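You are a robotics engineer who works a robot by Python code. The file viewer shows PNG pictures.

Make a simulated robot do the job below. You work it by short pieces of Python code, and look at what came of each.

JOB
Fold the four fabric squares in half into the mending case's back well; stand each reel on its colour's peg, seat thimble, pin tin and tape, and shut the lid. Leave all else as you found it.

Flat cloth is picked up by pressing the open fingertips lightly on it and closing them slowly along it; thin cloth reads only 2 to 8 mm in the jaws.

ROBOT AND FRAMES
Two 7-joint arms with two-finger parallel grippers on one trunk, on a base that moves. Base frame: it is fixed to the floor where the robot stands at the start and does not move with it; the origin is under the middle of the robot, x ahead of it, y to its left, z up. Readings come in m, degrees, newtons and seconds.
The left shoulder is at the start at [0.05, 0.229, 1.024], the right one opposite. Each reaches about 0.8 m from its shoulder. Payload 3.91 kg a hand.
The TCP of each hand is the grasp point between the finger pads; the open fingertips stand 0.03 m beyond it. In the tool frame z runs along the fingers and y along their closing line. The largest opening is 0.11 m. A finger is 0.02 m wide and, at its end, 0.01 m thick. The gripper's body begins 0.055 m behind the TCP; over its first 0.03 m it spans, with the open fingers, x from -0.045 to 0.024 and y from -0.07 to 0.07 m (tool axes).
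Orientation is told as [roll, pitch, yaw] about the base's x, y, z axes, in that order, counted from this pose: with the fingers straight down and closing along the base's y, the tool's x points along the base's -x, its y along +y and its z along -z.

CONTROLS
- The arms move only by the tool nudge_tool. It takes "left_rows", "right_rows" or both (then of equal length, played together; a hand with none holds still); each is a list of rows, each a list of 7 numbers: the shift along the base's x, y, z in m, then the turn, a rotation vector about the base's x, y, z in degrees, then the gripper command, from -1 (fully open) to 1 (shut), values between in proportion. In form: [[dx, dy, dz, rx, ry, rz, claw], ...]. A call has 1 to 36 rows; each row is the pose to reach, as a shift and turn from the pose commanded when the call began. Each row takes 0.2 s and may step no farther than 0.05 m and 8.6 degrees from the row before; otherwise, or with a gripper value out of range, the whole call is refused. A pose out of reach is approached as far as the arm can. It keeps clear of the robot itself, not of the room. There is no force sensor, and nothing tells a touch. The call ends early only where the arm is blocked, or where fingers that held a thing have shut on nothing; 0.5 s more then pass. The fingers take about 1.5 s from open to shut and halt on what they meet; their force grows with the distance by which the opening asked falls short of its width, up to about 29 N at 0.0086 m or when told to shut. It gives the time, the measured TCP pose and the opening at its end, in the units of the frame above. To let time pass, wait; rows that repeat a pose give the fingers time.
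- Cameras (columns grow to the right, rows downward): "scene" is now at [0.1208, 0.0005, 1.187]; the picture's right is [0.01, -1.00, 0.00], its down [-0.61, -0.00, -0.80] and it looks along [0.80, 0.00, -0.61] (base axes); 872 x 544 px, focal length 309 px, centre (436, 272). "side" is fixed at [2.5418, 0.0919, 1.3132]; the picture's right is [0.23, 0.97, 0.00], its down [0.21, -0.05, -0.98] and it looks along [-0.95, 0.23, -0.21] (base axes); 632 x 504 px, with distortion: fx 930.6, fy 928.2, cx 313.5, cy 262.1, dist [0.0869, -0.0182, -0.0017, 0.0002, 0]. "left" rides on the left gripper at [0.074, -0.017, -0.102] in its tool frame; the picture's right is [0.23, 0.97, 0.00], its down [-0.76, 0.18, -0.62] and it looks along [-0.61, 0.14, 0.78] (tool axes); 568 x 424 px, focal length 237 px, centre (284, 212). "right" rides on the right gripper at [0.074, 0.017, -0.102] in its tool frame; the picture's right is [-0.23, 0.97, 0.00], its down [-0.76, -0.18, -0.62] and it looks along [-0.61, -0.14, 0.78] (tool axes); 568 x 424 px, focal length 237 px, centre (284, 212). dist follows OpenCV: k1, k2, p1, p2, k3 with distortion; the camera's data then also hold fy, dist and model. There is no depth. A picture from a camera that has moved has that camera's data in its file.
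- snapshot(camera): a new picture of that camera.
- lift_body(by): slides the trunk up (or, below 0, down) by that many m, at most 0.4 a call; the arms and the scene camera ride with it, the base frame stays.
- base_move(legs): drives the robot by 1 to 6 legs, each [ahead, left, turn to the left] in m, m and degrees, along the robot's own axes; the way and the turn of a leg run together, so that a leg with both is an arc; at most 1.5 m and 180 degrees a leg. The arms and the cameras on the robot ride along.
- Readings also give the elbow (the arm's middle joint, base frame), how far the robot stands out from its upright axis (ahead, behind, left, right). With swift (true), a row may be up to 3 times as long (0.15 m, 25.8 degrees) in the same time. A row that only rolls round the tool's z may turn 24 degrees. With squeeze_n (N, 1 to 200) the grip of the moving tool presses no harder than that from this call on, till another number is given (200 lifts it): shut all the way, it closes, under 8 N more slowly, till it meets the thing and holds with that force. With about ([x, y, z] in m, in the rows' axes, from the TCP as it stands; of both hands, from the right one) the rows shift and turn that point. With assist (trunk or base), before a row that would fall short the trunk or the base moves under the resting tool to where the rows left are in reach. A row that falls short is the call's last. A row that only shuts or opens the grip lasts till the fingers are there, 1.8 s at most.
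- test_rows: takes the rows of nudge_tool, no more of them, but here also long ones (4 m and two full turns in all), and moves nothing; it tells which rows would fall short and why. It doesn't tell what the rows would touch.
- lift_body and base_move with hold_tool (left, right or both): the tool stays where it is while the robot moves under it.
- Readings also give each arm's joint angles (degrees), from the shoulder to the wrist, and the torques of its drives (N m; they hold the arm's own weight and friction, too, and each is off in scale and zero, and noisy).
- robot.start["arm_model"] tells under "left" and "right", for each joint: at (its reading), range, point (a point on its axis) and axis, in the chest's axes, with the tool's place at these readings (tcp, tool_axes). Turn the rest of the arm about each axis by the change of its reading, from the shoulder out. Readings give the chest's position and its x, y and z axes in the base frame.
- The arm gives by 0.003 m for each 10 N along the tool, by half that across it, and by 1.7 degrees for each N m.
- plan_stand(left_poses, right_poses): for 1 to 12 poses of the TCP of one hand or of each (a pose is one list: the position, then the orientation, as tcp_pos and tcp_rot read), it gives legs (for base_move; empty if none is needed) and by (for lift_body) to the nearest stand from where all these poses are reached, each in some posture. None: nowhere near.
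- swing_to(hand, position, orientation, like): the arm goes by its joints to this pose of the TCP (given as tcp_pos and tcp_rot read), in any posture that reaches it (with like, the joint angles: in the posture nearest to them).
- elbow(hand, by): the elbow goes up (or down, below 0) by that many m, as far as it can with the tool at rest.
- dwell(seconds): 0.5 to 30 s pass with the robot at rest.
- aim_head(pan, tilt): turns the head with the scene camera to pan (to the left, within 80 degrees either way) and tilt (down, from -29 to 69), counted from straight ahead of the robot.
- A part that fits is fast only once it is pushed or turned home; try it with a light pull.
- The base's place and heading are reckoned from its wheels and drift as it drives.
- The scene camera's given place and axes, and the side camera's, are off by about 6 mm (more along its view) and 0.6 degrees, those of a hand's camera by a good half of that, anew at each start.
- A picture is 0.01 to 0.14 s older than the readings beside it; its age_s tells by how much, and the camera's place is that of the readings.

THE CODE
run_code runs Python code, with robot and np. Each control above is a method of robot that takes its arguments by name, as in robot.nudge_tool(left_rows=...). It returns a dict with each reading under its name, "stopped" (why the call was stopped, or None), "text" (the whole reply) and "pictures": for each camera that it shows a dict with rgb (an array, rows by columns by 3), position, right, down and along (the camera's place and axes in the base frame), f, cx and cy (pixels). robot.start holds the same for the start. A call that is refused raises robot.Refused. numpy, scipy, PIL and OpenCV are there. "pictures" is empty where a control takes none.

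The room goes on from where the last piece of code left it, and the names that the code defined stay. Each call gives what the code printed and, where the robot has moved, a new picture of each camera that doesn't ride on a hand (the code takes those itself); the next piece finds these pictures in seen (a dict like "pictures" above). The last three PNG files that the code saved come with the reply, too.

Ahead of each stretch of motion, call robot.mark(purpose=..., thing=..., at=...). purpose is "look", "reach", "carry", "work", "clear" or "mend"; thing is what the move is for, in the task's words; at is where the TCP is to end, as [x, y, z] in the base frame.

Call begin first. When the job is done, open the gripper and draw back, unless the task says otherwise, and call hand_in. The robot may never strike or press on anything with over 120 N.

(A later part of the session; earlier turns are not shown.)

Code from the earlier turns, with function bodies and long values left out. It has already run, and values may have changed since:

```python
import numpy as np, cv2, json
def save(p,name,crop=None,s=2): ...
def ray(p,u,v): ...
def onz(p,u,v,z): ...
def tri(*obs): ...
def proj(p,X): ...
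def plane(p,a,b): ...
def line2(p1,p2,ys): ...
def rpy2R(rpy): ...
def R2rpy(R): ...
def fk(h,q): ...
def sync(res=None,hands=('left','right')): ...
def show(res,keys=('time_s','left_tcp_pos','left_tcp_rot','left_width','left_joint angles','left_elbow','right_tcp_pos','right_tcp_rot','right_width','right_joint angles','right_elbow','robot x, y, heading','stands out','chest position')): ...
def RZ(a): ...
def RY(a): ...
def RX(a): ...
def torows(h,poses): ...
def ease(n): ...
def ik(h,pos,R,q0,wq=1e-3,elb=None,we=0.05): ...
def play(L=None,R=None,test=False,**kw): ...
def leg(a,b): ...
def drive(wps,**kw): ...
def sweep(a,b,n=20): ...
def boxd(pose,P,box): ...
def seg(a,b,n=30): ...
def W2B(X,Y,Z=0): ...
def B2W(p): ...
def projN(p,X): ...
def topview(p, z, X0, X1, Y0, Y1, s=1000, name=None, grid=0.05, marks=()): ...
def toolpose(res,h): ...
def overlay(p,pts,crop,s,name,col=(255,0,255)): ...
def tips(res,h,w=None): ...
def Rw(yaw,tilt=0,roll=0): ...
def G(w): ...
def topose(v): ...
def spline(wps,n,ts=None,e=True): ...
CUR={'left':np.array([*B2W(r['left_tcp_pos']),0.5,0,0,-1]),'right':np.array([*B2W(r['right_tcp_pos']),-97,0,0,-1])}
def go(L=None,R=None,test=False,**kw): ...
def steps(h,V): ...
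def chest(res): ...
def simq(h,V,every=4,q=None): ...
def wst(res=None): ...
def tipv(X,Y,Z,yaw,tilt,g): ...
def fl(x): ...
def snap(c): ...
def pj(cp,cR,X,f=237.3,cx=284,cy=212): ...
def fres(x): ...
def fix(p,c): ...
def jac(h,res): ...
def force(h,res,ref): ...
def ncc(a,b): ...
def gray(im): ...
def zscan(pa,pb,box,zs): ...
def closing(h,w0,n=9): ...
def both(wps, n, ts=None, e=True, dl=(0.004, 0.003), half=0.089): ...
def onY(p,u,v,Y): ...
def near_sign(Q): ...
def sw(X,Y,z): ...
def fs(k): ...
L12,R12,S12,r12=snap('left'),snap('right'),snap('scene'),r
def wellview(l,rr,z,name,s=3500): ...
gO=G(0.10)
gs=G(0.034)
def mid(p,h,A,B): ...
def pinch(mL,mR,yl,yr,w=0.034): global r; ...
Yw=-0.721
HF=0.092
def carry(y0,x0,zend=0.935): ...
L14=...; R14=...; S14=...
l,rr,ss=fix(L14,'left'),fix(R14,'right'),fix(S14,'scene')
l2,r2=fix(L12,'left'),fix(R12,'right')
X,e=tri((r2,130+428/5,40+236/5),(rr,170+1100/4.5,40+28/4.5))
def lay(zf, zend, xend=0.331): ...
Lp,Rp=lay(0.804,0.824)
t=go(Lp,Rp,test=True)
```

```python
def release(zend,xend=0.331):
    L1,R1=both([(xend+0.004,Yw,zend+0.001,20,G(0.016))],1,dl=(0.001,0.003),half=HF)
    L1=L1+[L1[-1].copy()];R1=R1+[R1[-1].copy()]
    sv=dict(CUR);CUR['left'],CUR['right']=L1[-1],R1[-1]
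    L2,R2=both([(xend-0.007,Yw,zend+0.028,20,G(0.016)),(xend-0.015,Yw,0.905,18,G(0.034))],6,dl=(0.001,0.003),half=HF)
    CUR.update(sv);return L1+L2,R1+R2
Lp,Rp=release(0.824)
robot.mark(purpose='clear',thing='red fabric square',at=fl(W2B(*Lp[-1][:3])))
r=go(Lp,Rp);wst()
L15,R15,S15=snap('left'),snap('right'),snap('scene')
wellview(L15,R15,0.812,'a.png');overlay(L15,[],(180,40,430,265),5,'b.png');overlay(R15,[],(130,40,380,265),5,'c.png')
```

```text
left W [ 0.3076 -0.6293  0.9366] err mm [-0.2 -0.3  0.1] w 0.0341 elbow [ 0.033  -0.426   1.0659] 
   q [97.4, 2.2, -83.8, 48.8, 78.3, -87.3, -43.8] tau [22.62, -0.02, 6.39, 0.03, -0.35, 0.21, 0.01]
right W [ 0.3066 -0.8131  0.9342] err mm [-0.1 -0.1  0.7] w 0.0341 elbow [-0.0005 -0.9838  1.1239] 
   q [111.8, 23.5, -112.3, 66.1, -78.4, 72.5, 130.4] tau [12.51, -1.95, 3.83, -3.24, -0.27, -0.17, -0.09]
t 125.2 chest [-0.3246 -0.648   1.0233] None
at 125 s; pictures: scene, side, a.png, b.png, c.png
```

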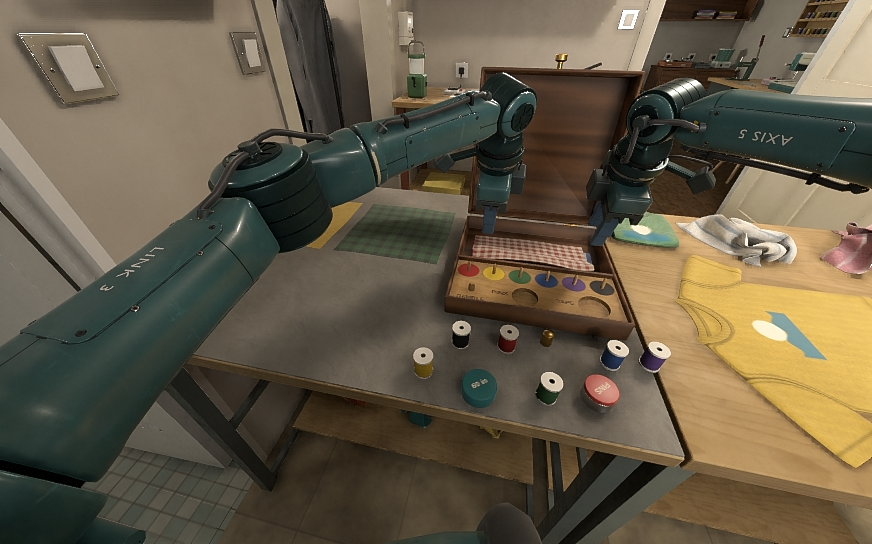

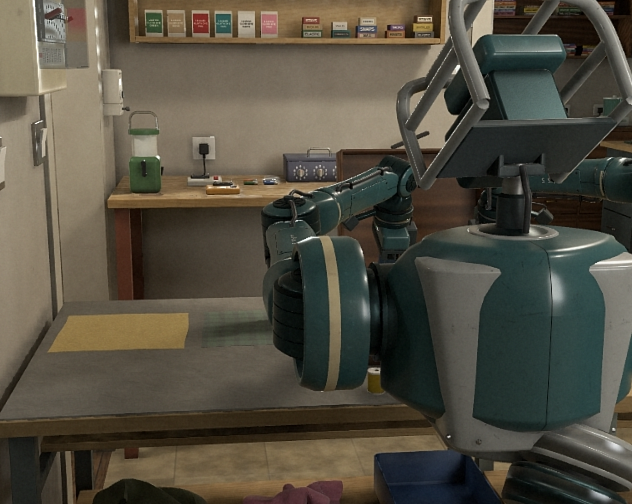

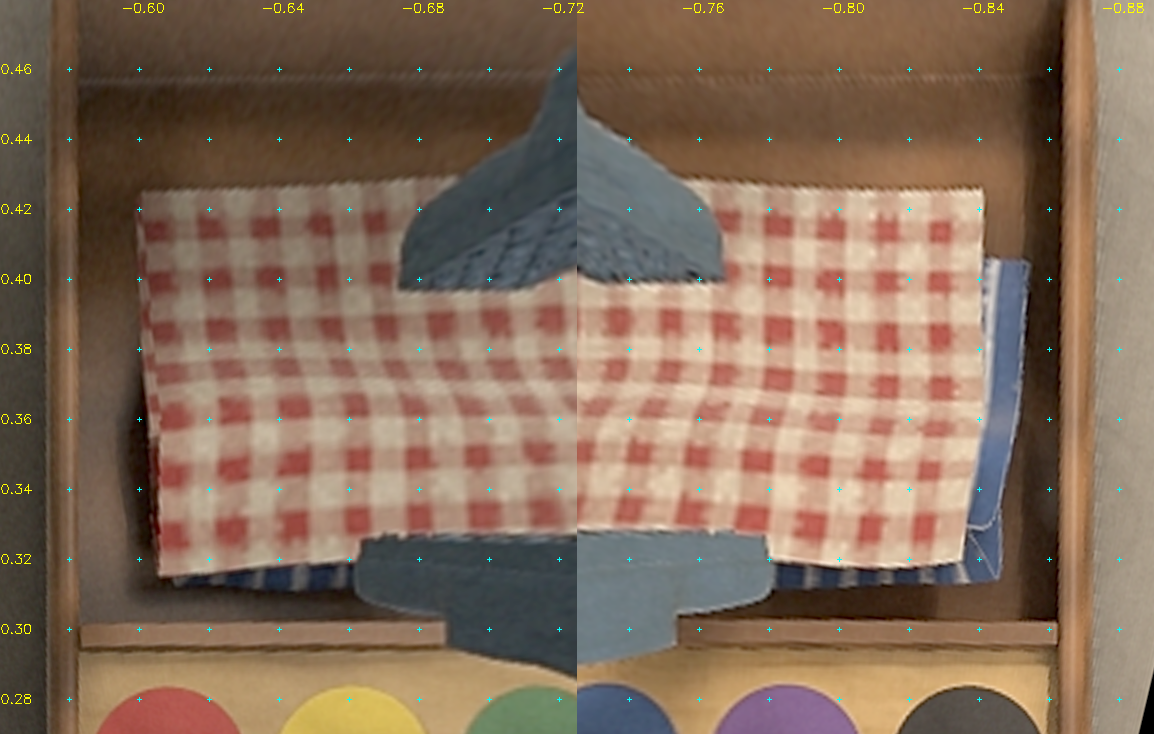

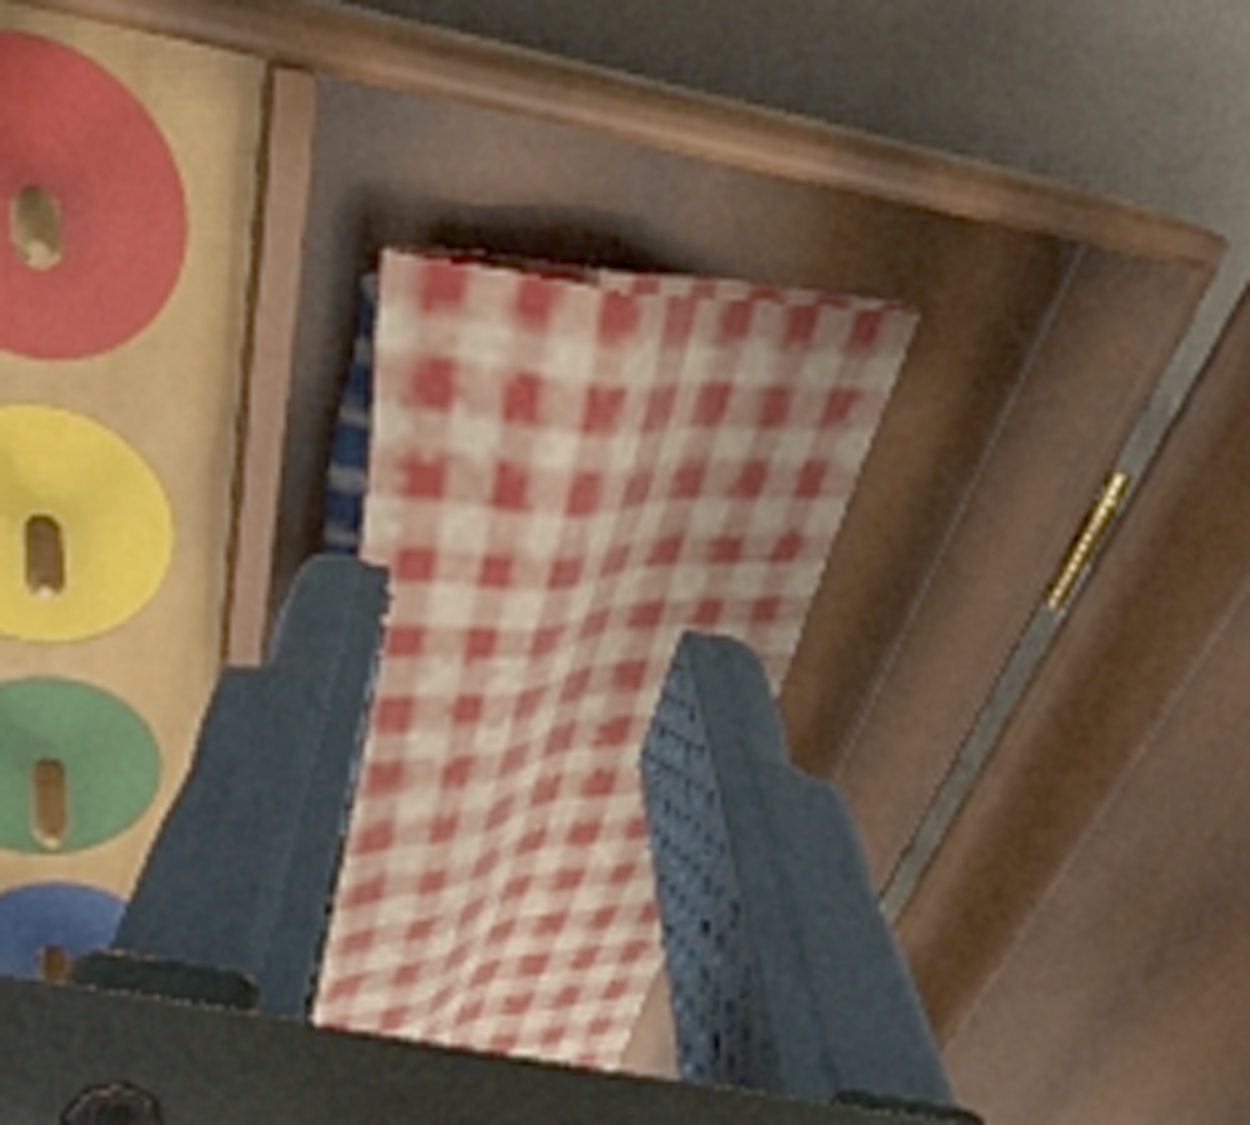

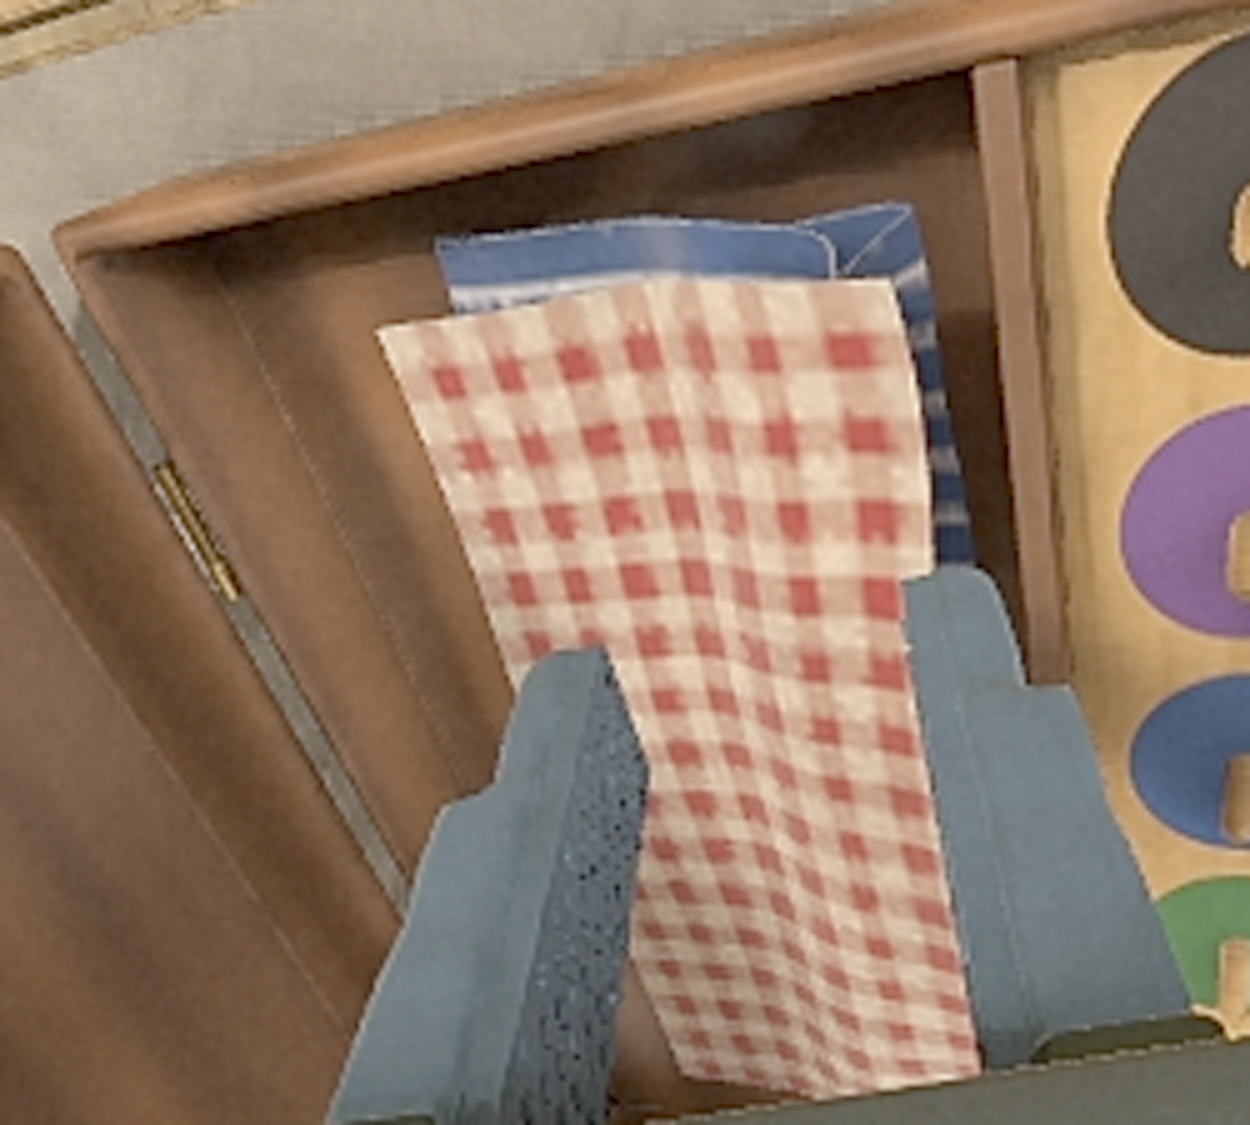

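```python
def tv(X,Y,press,yaw,tilt,g,z0=0.8028):
    t=np.radians(tilt);return np.array([X-0.03*np.sin(t),Y,z0+0.03*np.cos(t)+0.01*np.sin(t)-press,yaw,tilt,0,g])
Lp=spline([CUR['left'],[0.30,-0.53,0.94,-58,14,0,G(0.06)],tv(0.333,-0.415,-0.035,-6,7,gO),tv(0.337,-0.41,-0.012,0,6,gO),tv(0.337,-0.41,0.002,0,6,gO)],19,ts=[0,5,13,15.5,19])
Rp=spline([CUR['right'],[0.17,-0.72,0.94,-270,0,0,gs]],19)
print(steps('left',Lp),steps('right',Rp));t=go(Lp,Rp,test=True)
if 'every row' in t['text']:
    robot.mark(purpose='reach',thing='green fabric square',at=fl(W2B(*Lp[-1][:3])))
    r=go(Lp,Rp);wst()
    save(snap('left'),'a.png')
```

```text
(np.float64(0.0257), np.float64(9.41)) (np.float64(0.0109), np.float64(1.18))
every row is in reach
Traceback (most recent call last):
  File "code51", line 9, in <module>
    r=go(Lp,Rp);wst()
  File "code22", line 18, in go
    res=play(None if L is None else [topose(v) for v in L],None if R is None else [topose(v) for v in R],test=test,**kw)
  File "code9", line 8, in play
    res=robot.nudge_tool(**a,**kw)
Refused: row 8 steps farther than a row can; nothing moved
at 125 s; pictures: scene, side
```

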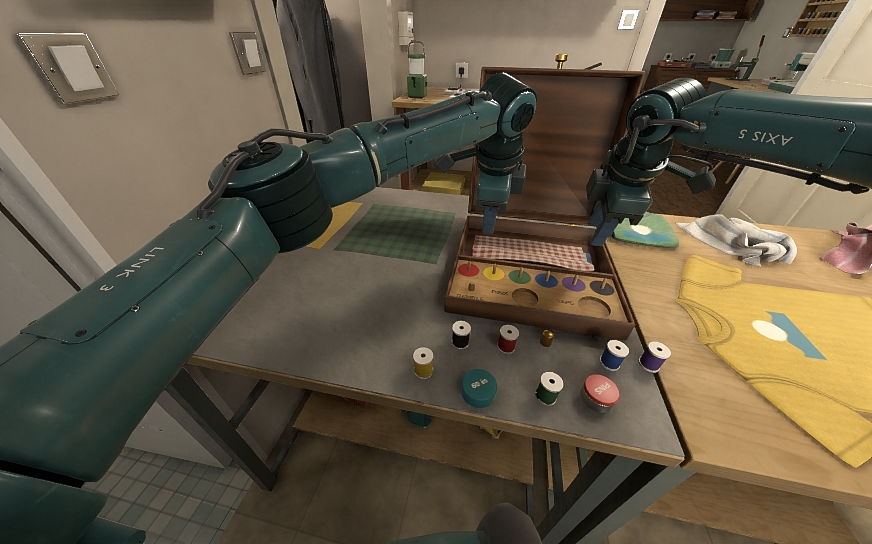

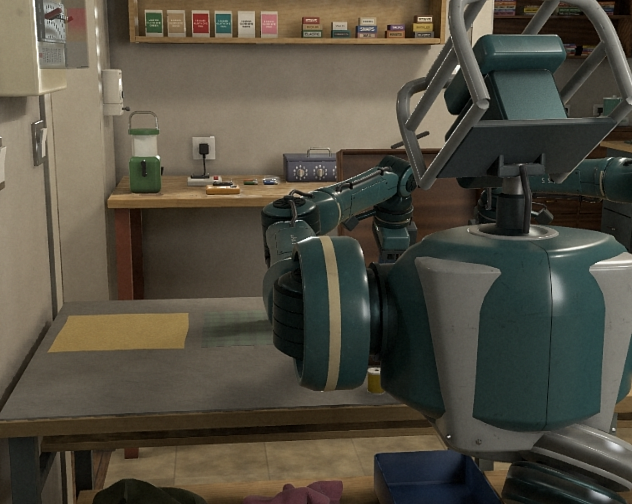

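```python
def okrows(L,R):
    for h,V in(('left',L),('right',R)):
        if V is not None:
            d,a=steps(h,V)
            if d>0.0495 or a>8.5: return False
    return True
def plan(Lw=None,Rw_=None,n=10,tsL=None,tsR=None,e=True):
    while True:
        L=None if Lw is None else spline([CUR['left']]+list(Lw),n,tsL,e);R=None if Rw_ is None else spline([CUR['right']]+list(Rw_),n,tsR,e)
        if okrows(L,R) or n>=36: return L,R
        n+=1
def run(L,R,purpose,thing,**kw):
    global r
    t=go(L,R,test=True)
    if 'every row' not in t['text']: return False
    V=L if L is not None else R
    robot.mark(purpose=purpose,thing=thing,at=fl(W2B(*V[-1][:3])))
    r=go(L,R,**kw);wst();return r['stopped'] is None
Lp,Rp=plan([[0.30,-0.53,0.94,-58,14,0,G(0.06)],tv(0.333,-0.415,-0.035,-6,7,gO),tv(0.337,-0.41,-0.012,0,6,gO),tv(0.337,-0.41,0.002,0,6,gO)],[[0.17,-0.72,0.94,-270,0,0,gs]],19,tsL=[0,5,13,15.5,19])
run(Lp,Rp,'reach','green fabric square');save(snap('left'),'a.png')
```

```text
every row is in reach
left W [ 0.3344 -0.4096  0.8327] err mm [0.5 0.4 1. ] w 0.1008 elbow [ 0.0233 -0.3335  1.0109] 
   q [87.0, 19.5, -81.2, 38.5, 80.2, -86.8, 18.3] tau [21.17, -1.33, 5.22, 0.62, -0.03, 0.06, 0.0]
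right W [ 0.1698 -0.7203  0.94  ] err mm [-0.2 -0.3  0. ] w 0.0341 elbow [-0.0049 -0.9639  1.1509] 
   q [116.7, 19.9, -109.3, 83.3, -64.0, 84.2, 147.9] tau [10.97, 0.08, 3.87, -3.58, -0.15, 0.08, -0.04]
t 130.0 chest [-0.3248 -0.6479  1.0233] None
at 130 s; pictures: scene, side, a.png
```

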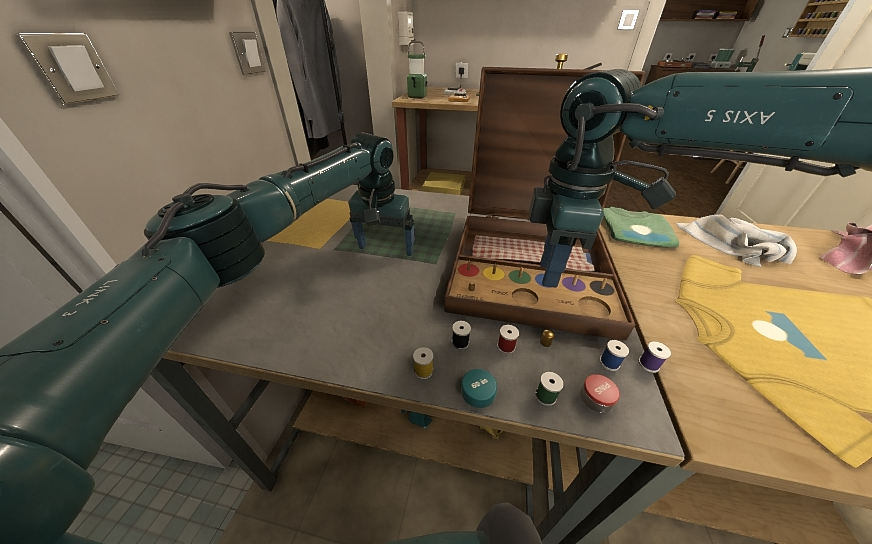

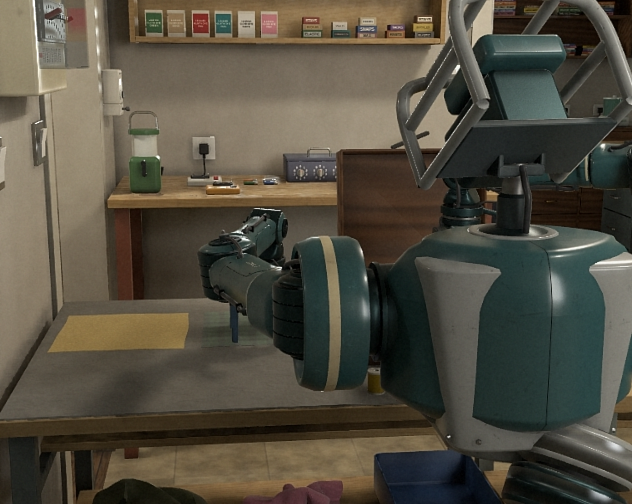

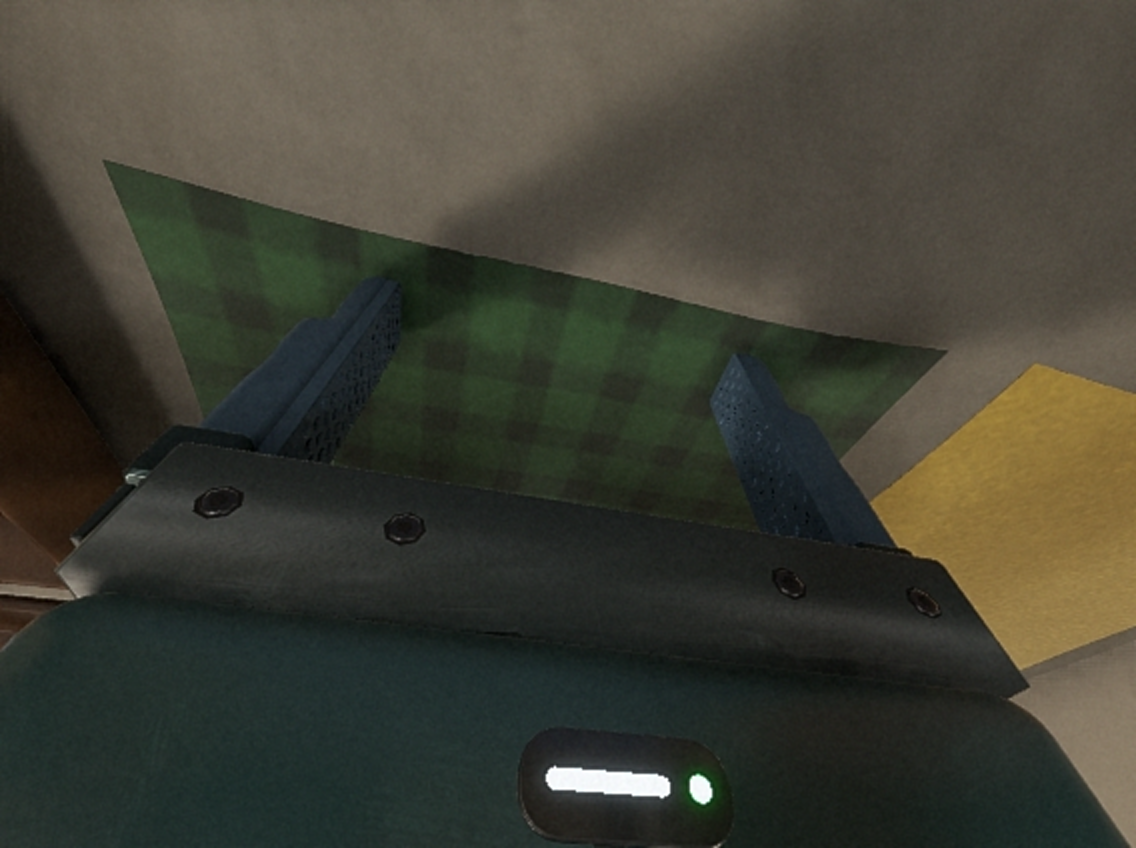

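```python
Lp,_=plan([tv(0.325,-0.41,0.003,0,5.5,gO),tv(0.22,-0.41,0.0023,0,1,gO),tv(0.06,-0.41,0.002,0,0,gO)],None,16,tsL=[0,0.8,7,16])
run(Lp,None,'carry','green fabric square (slide it into reach)');save(snap('left'),'a.png')
```

```text
every row is in reach
left W [ 0.0608 -0.4102  0.8324] err mm [ 0.8 -0.2  1.6] w 0.0997 elbow [-0.1066 -0.1587  1.0001] 
   q [80.4, 60.3, -79.1, 121.2, 87.0, -94.0, 60.5] tau [9.35, 0.2, 5.51, 0.91, 0.3, -0.46, 0.0]
right W [ 0.17   -0.7208  0.9401] err mm [-0.  -0.8  0.1] w 0.0341 elbow [-0.0051 -0.964   1.152 ] 
   q [116.6, 20.0, -109.4, 83.3, -64.0, 84.1, 147.9] tau [11.36, -0.55, 3.92, -3.11, -0.2, 0.01, 0.01]
t 133.6 chest [-0.3246 -0.6482  1.0246] None
at 134 s; pictures: scene, side, a.png
```

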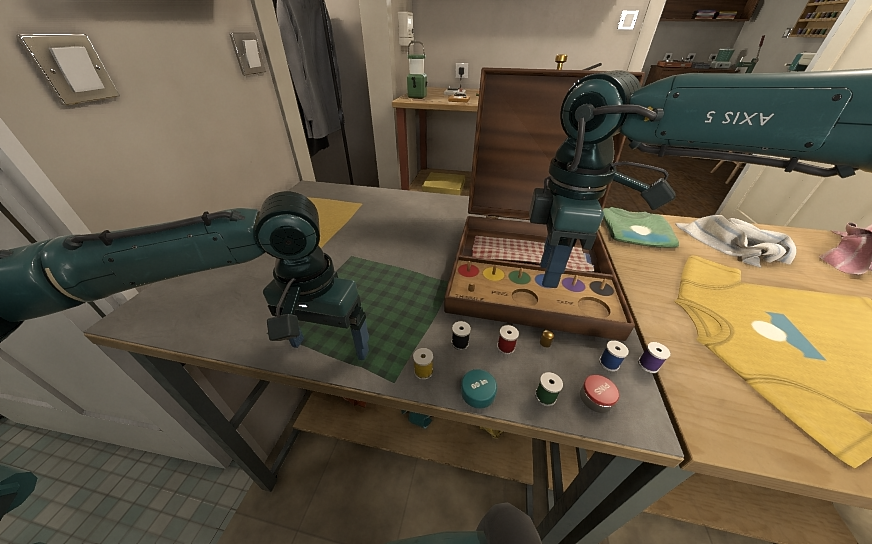

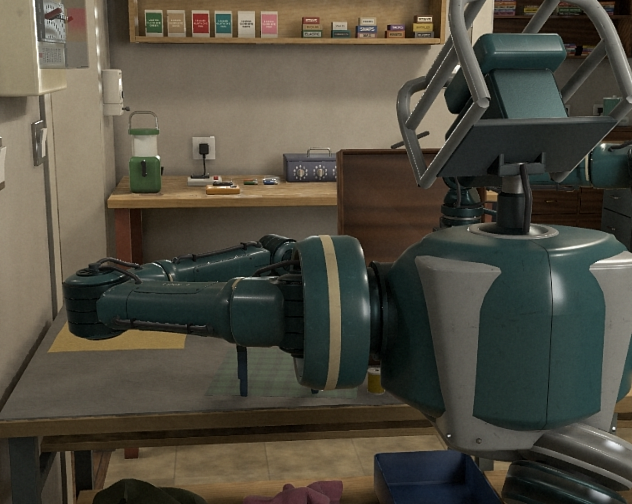

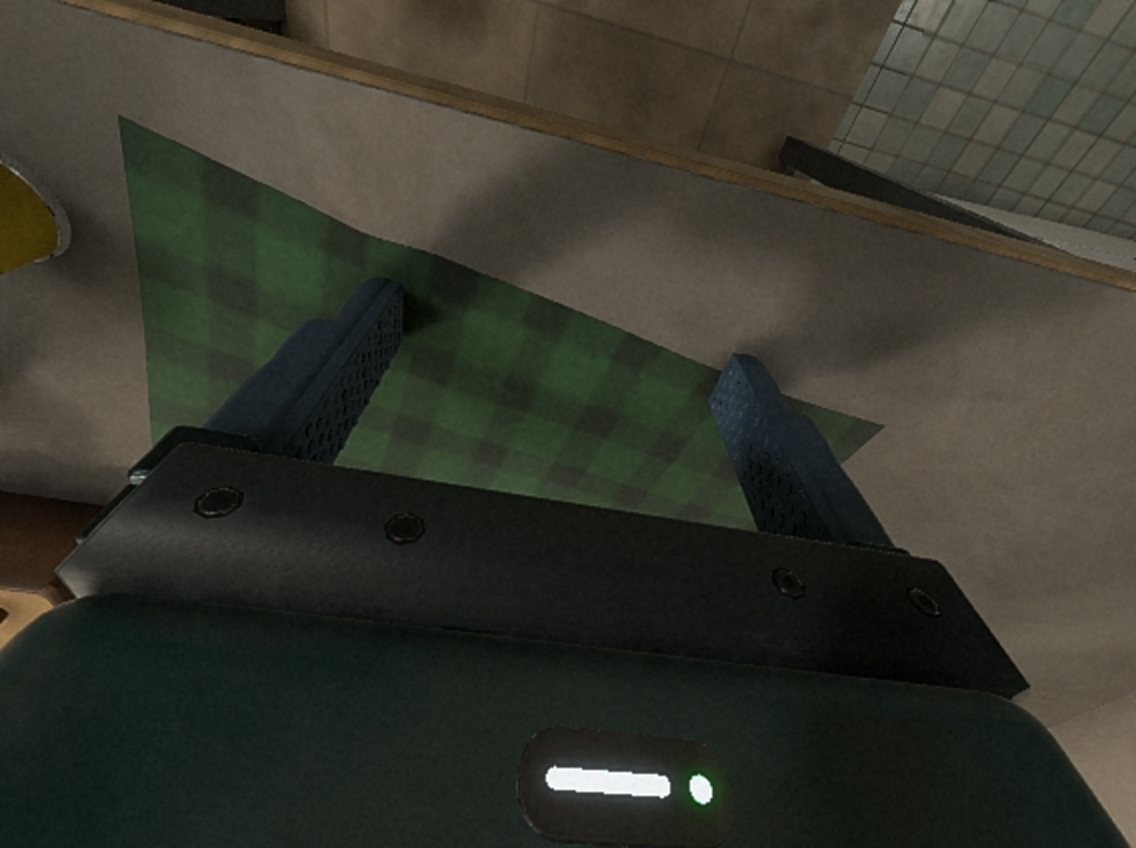

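```python
l=fix(snap('left'),'left');ss=fix(snap('scene'),'scene')
a,b=B2W(onz(l,59,57.5,0.8028)),B2W(onz(l,442.5,213,0.8028));print(a,b,np.degrees(np.arctan2(b[0]-a[0],b[1]-a[1])))
topview(ss,0.801,-0.03,0.45,-0.68,-0.15,2200,'a.png',grid=0.025)
```

```text
[ 0.0252 -0.5265  0.8028] [ 0.0647 -0.2941  0.8028] 9.648217948001722
at 134 s; pictures: a.png
```

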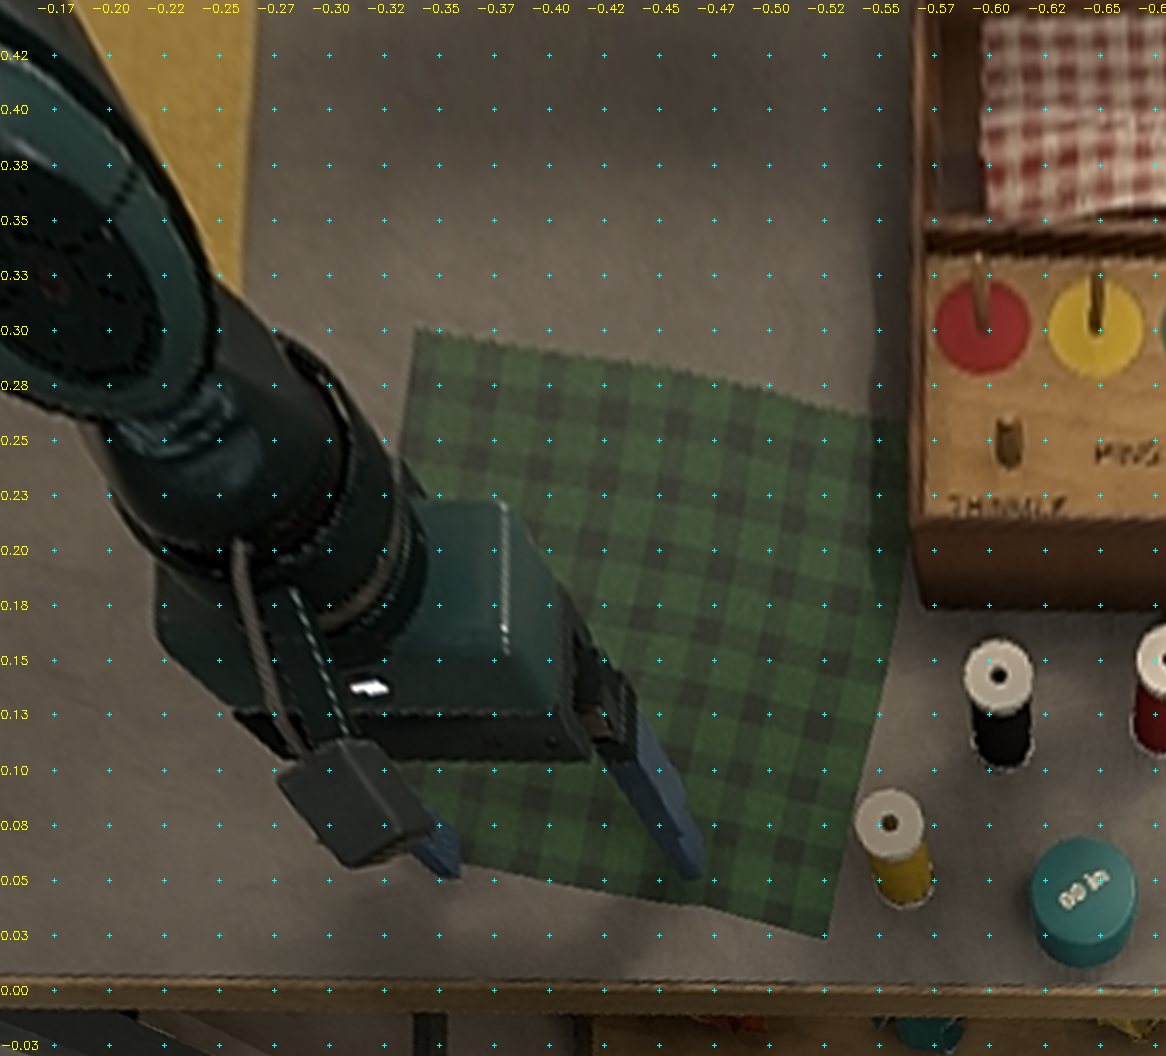

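```python
da=-9.7
Lp,Rp=plan([[0.062,-0.41,0.85,-2,0,0,gO],[0.12,-0.365,0.875,-52,0,0,G(0.065)],[0.178,-0.342,0.862,-90+da,0,0,gs]],
 [[0.168,-0.71,0.94,-271,0,0,gs],[0.148,-0.59,0.915,-277,0,0,gs],[0.141,-0.524,0.858,-270+da,0,0,gs]],17,tsL=[0,2.2,9.5,17],tsR=[0,4,12,17])
print(len(Lp),min(a[1]-b[1] for a,b in zip(Lp,Rp)))
run(Lp,Rp,'reach','green fabric square')
L13,R13=snap('left'),snap('right');overlay(L13,[],(0,0,568,300),2,'a.png');overlay(R13,[],(0,0,568,300),2,'b.png')
```

```text
22 0.182
every row is in reach
left W [ 0.1785 -0.3415  0.862 ] err mm [0.5 0.5 0. ] w 0.0343 elbow [-0.0742 -0.1825  1.014 ] 
   q [86.4, 53.1, -79.6, 89.6, 87.8, -97.5, -63.6] tau [16.67, -1.34, 8.97, 0.47, -0.05, -0.04, 0.05]
right W [ 0.1411 -0.5243  0.8581] err mm [ 0.1 -0.3  0.1] w 0.0341 elbow [ 0.0134 -0.7905  1.102 ] 
   q [106.7, -12.7, -110.5, 60.9, -63.4, 78.3, 167.2] tau [11.29, 1.36, 3.3, -3.04, -0.19, -0.02, 0.02]
t 138.5 chest [-0.3246 -0.6482  1.0228] None
at 138 s; pictures: scene, side, a.png, b.png
```

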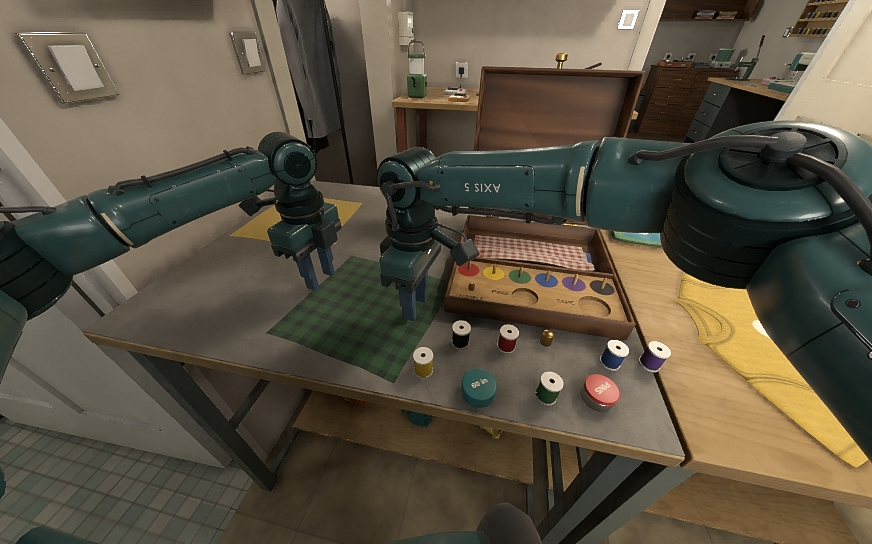

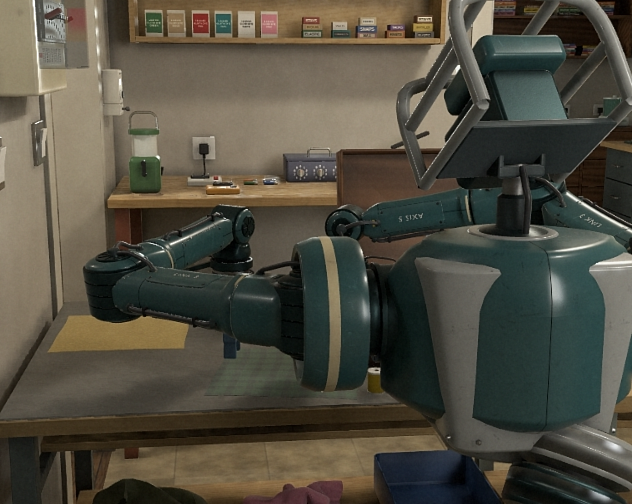

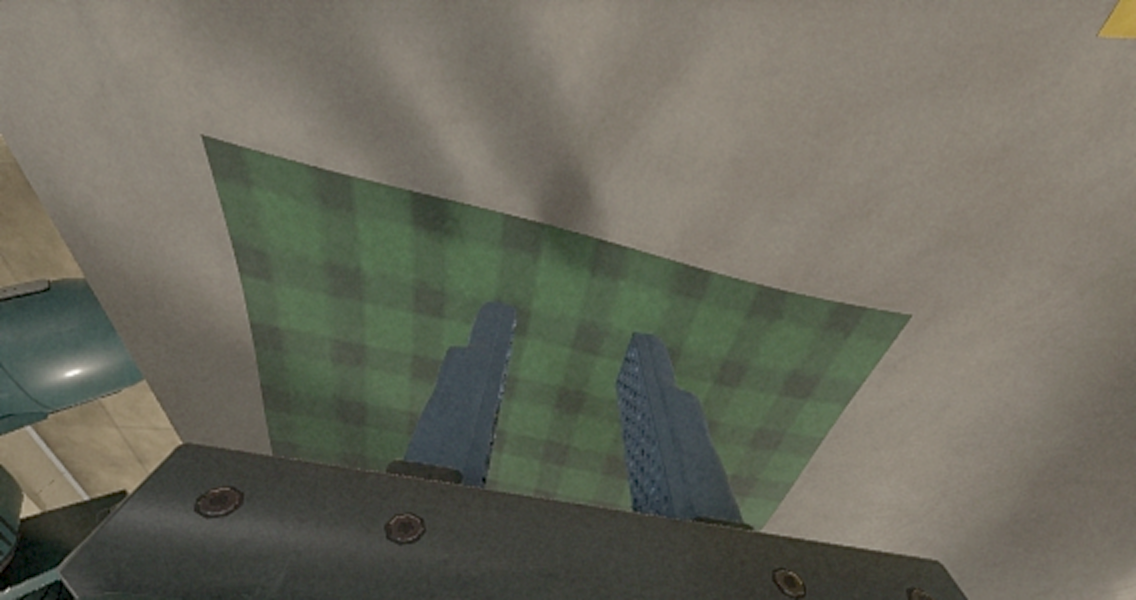

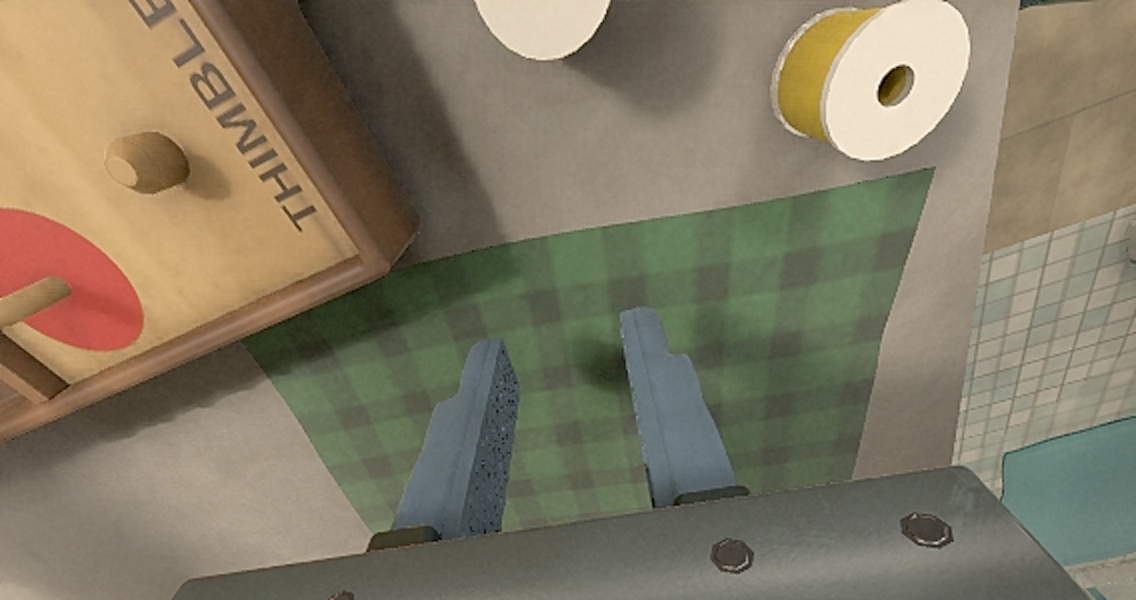

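```python
def pinch2(mL,mR,da,thing,w=0.034,inset=0.027):
    global r
    ey=RZ(da)@[0,1,0]
    pl=mL-inset*ey;pr=mR+inset*ey;print(pl,pr,np.linalg.norm((pl-pr)[:2]))
    Lp=spline([CUR['left'],[pl[0],pl[1],0.84,-90+da,0,0,G(w)],[pl[0],pl[1],0.8311,-90+da,0,0,G(w)]],6,ts=[0,1,2])
    Rp=spline([CUR['right'],[pr[0],pr[1],0.836,-270+da,0,0,G(w)],[pr[0],pr[1],0.8264,-270+da,0,0,G(w)]],6,ts=[0,1,2])
    if not run(Lp,Rp,'reach',thing): return
    dz=[B2W(r[h+'_tcp_pos'])[2]-CUR[h][2] for h in('left','right')]
    if min(dz)<0.0008: print('no press',dz);return
    robot.mark(purpose='work',thing=thing+' (pinch its middle line)',at=fl(W2B(*CUR['left'][:3])))
    r=go(closing('left',w,4),closing('right',w,4));wst()
    overlay(snap('left'),[],(90,60,470,280),3.4,'a.png');overlay(snap('right'),[],(90,60,470,280),3.4,'b.png');overlay(snap('scene'),[],(240,250,450,380),6,'c.png')
mL=mid(L13,'left',(200,134),(912,315))
rr=fix(R13,'right');a=B2W(onz(rr,468,83,0.7982));b=B2W(onz(rr,121.5,171.5,0.7982));ex=RZ(da)@[1,0,0]
print(a,b,(b-a)@ex);mR=a+ex*((b-a)@ex)/2;print(mL,mR)
pinch2(mL,mR,da,'green fabric square')
```

```text
left [ 0.0669 -0.2943  0.8028] [ 0.3028 -0.3373  0.8028] 0.23975868419050672
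[ 0.0211 -0.526   0.7982] [ 0.2585 -0.5593  0.7982] 0.23965240337909904
[ 0.1849 -0.3158  0.8028] [ 0.1392 -0.5462  0.7982]
[ 0.1803 -0.3424  0.8028] [ 0.1438 -0.5196  0.7982] 0.18097242331258367
every row is in reach
left W [ 0.1804 -0.3426  0.8327] err mm [ 0.  -0.3  1.6] w 0.0343 elbow [-0.074  -0.1836  1.002 ] 
   q [83.2, 52.9, -80.4, 89.4, 85.8, -94.1, -63.7] tau [13.64, -0.36, 7.46, 0.87, -0.15, 0.26, 0.05]
right W [ 0.1436 -0.52    0.8279] err mm [-0.1 -0.4  1.5] w 0.0341 elbow [ 0.0151 -0.7832  1.084 ] 
   q [103.4, -14.1, -112.4, 59.1, -65.0, 75.8, 166.9] tau [10.82, 1.05, 2.54, -2.76, -0.2, -0.12, 0.03]
t 139.9 chest [-0.3249 -0.6483  1.0229] None
left W [ 0.1805 -0.3427  0.8326] err mm [ 0.2 -0.3  1.5] w 0.0015 elbow [-0.074  -0.1836  1.002 ] 
   q [83.1, 52.9, -80.2, 89.3, 85.9, -94.1, -63.8] tau [14.53, 0.44, 7.01, 0.26, -0.33, -0.07, 0.05]
right W [ 0.1436 -0.5205  0.8279] err mm [-0.1 -0.9  1.5] w 0.002 elbow [ 0.0165 -0.7852  1.085 ] 
   q [103.5, -13.7, -112.4, 59.8, -65.1, 75.2, 167.6] tau [10.06, 1.53, 2.47, -2.82, -0.13, 0.22, -0.06]
t 142.5 chest [-0.3249 -0.6483  1.0228] None
at 143 s; pictures: scene, side, a.png, b.png, c.png
```

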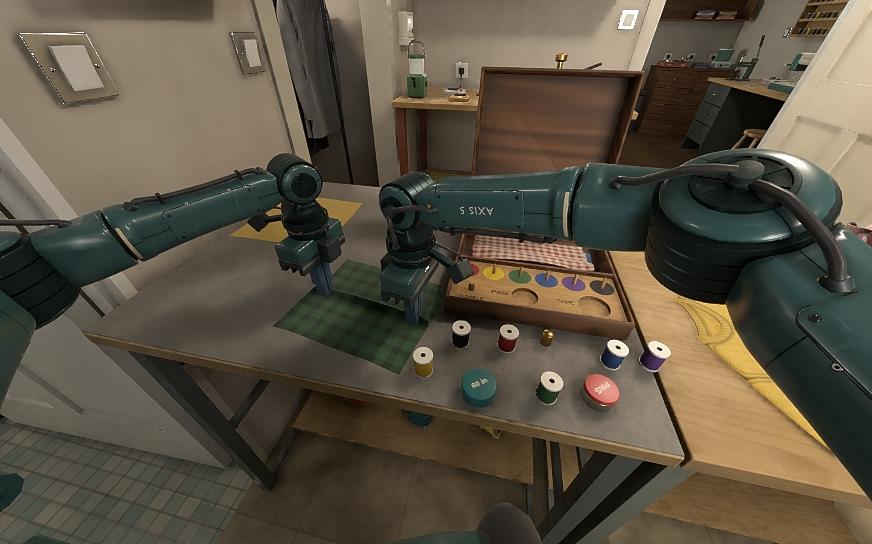

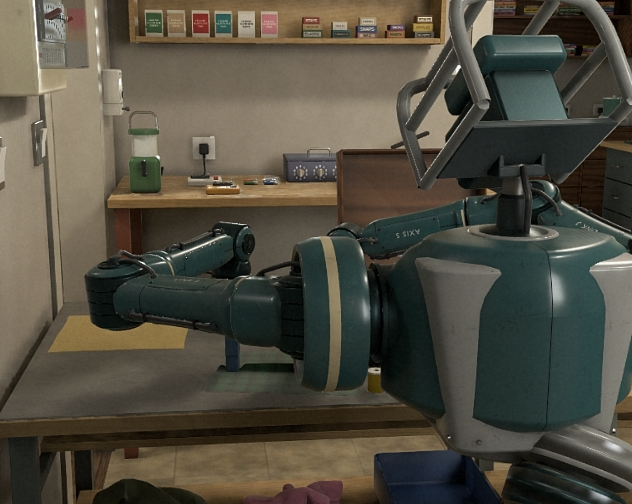

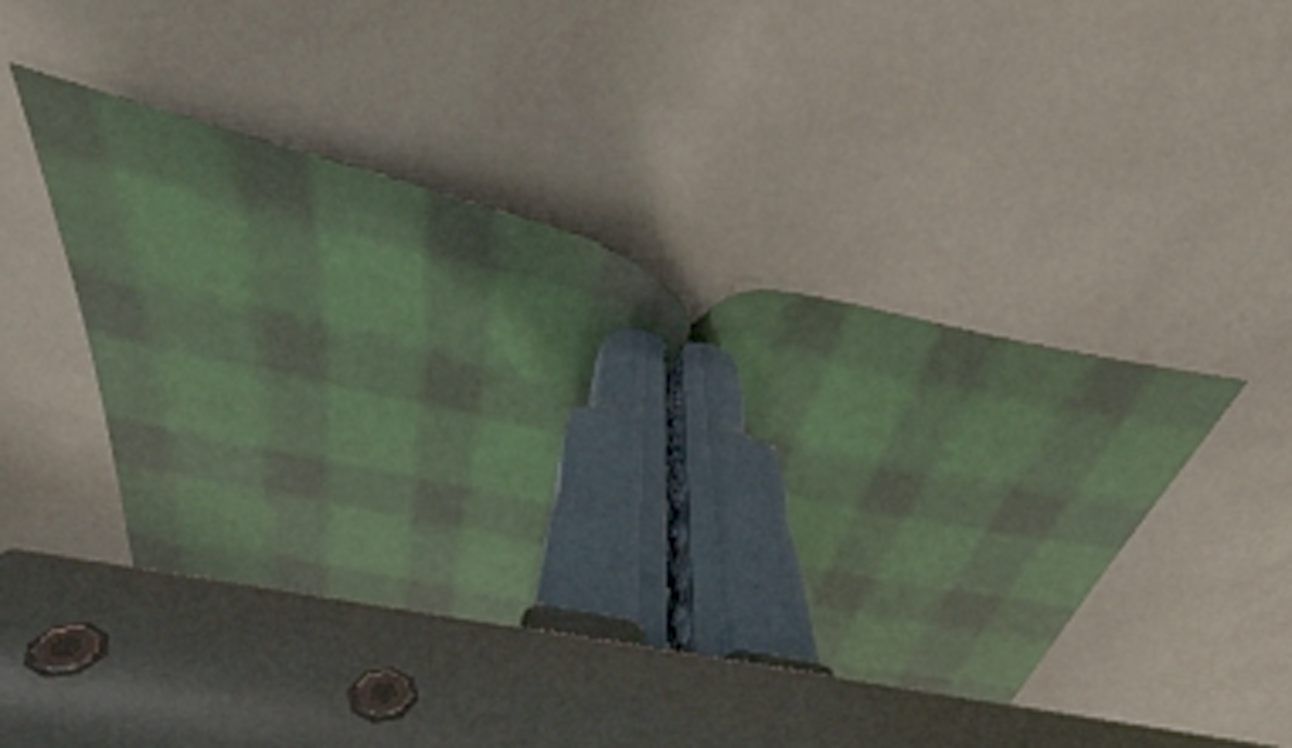

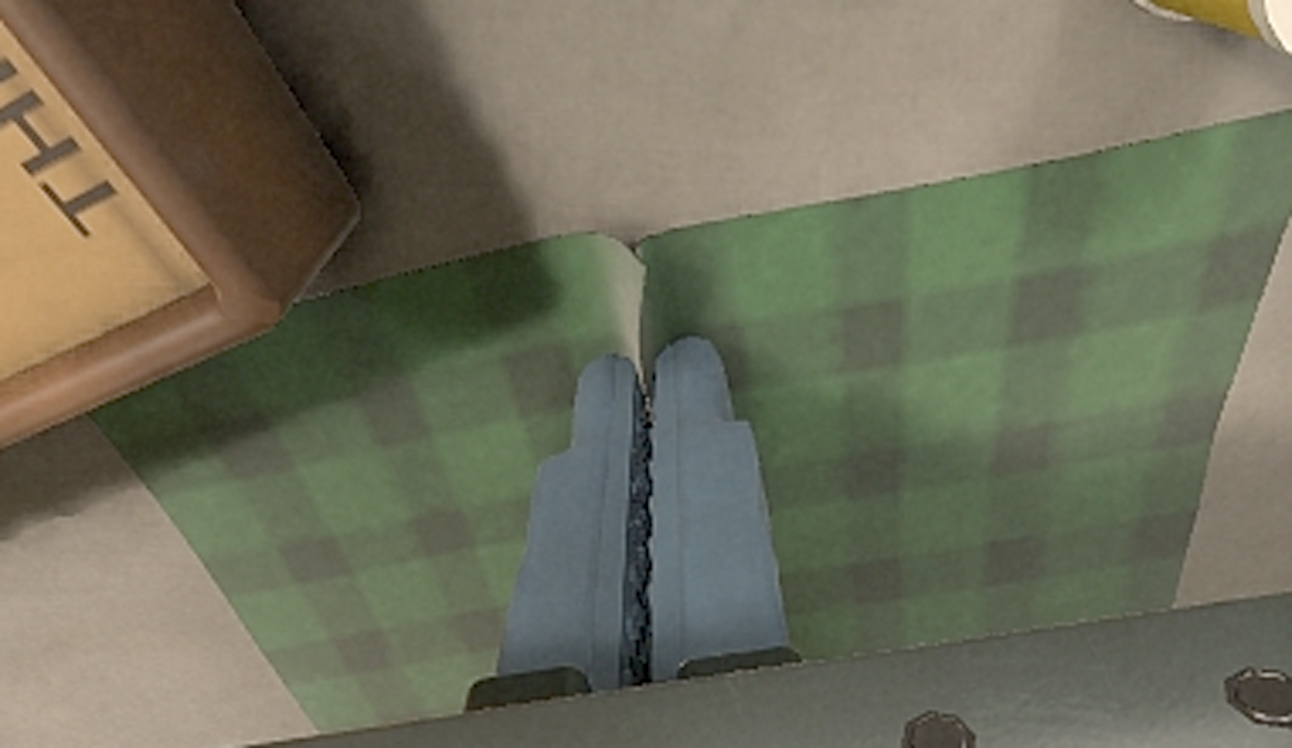

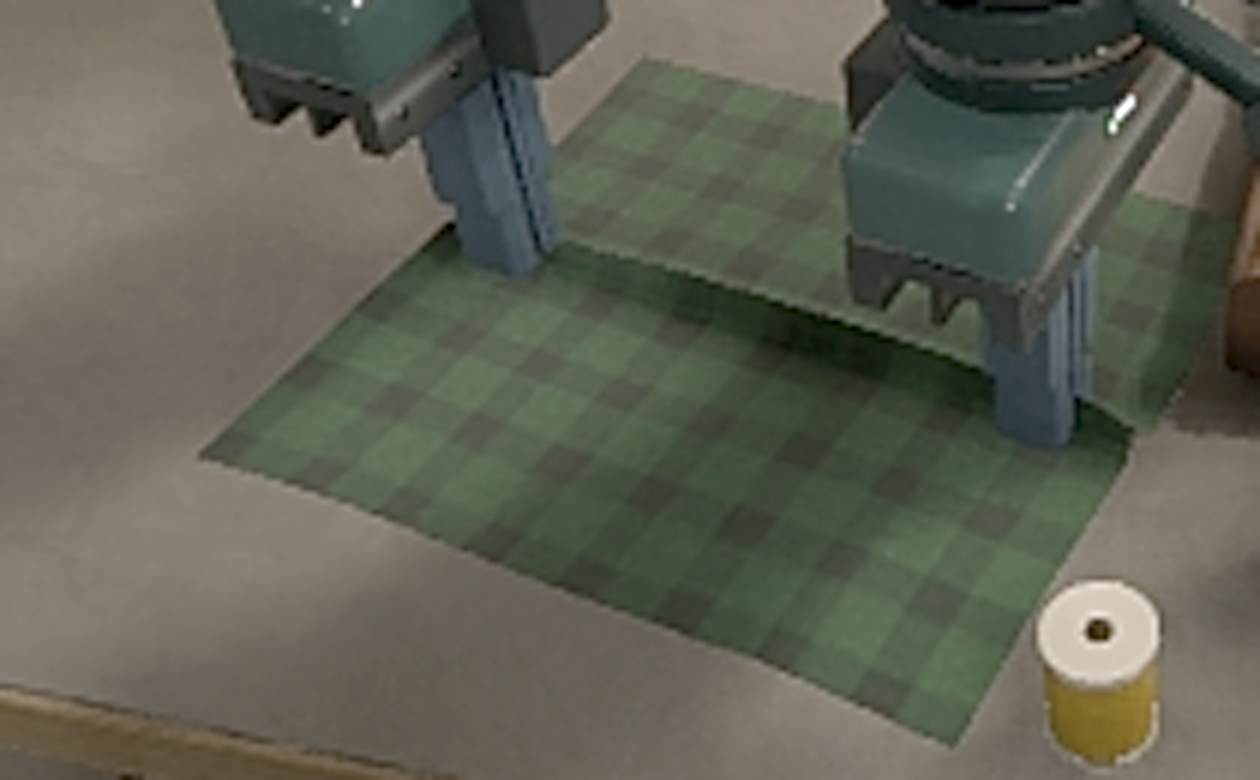

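```python
HF=0.0895
Lp,Rp=both([(0.158,-0.425,0.875,0,1)],7,dl=(0.005,0.004),half=HF)
run(Lp,Rp,'carry','green fabric square')
overlay(snap('left'),[],(90,60,470,280),3.4,'a.png');overlay(snap('right'),[],(90,60,470,280),3.4,'b.png');overlay(snap('scene'),[],(240,220,450,380),6,'c.png')
```

```text
every row is in reach
left W [ 0.163  -0.3353  0.909 ] err mm [0.  0.2 0. ] w 0.0015 elbow [-0.0815 -0.1758  1.0259] 
   q [89.5, 55.0, -75.6, 92.0, 90.4, -103.9, -53.0] tau [15.69, -1.01, 8.76, 0.27, -0.22, 0.12, 0.02]
right W [ 0.1582 -0.5147  0.9053] err mm [ 0.2 -0.2  0.3] w 0.0018 elbow [ 0.0053 -0.7724  1.1101] 
   q [108.6, -15.9, -106.8, 50.5, -62.2, 85.4, 152.6] tau [11.57, 1.91, 2.86, -3.55, -0.15, 0.12, 0.0]
t 144.5 chest [-0.3246 -0.6481  1.0228] None
at 145 s; pictures: scene, side, a.png, b.png, c.png
```

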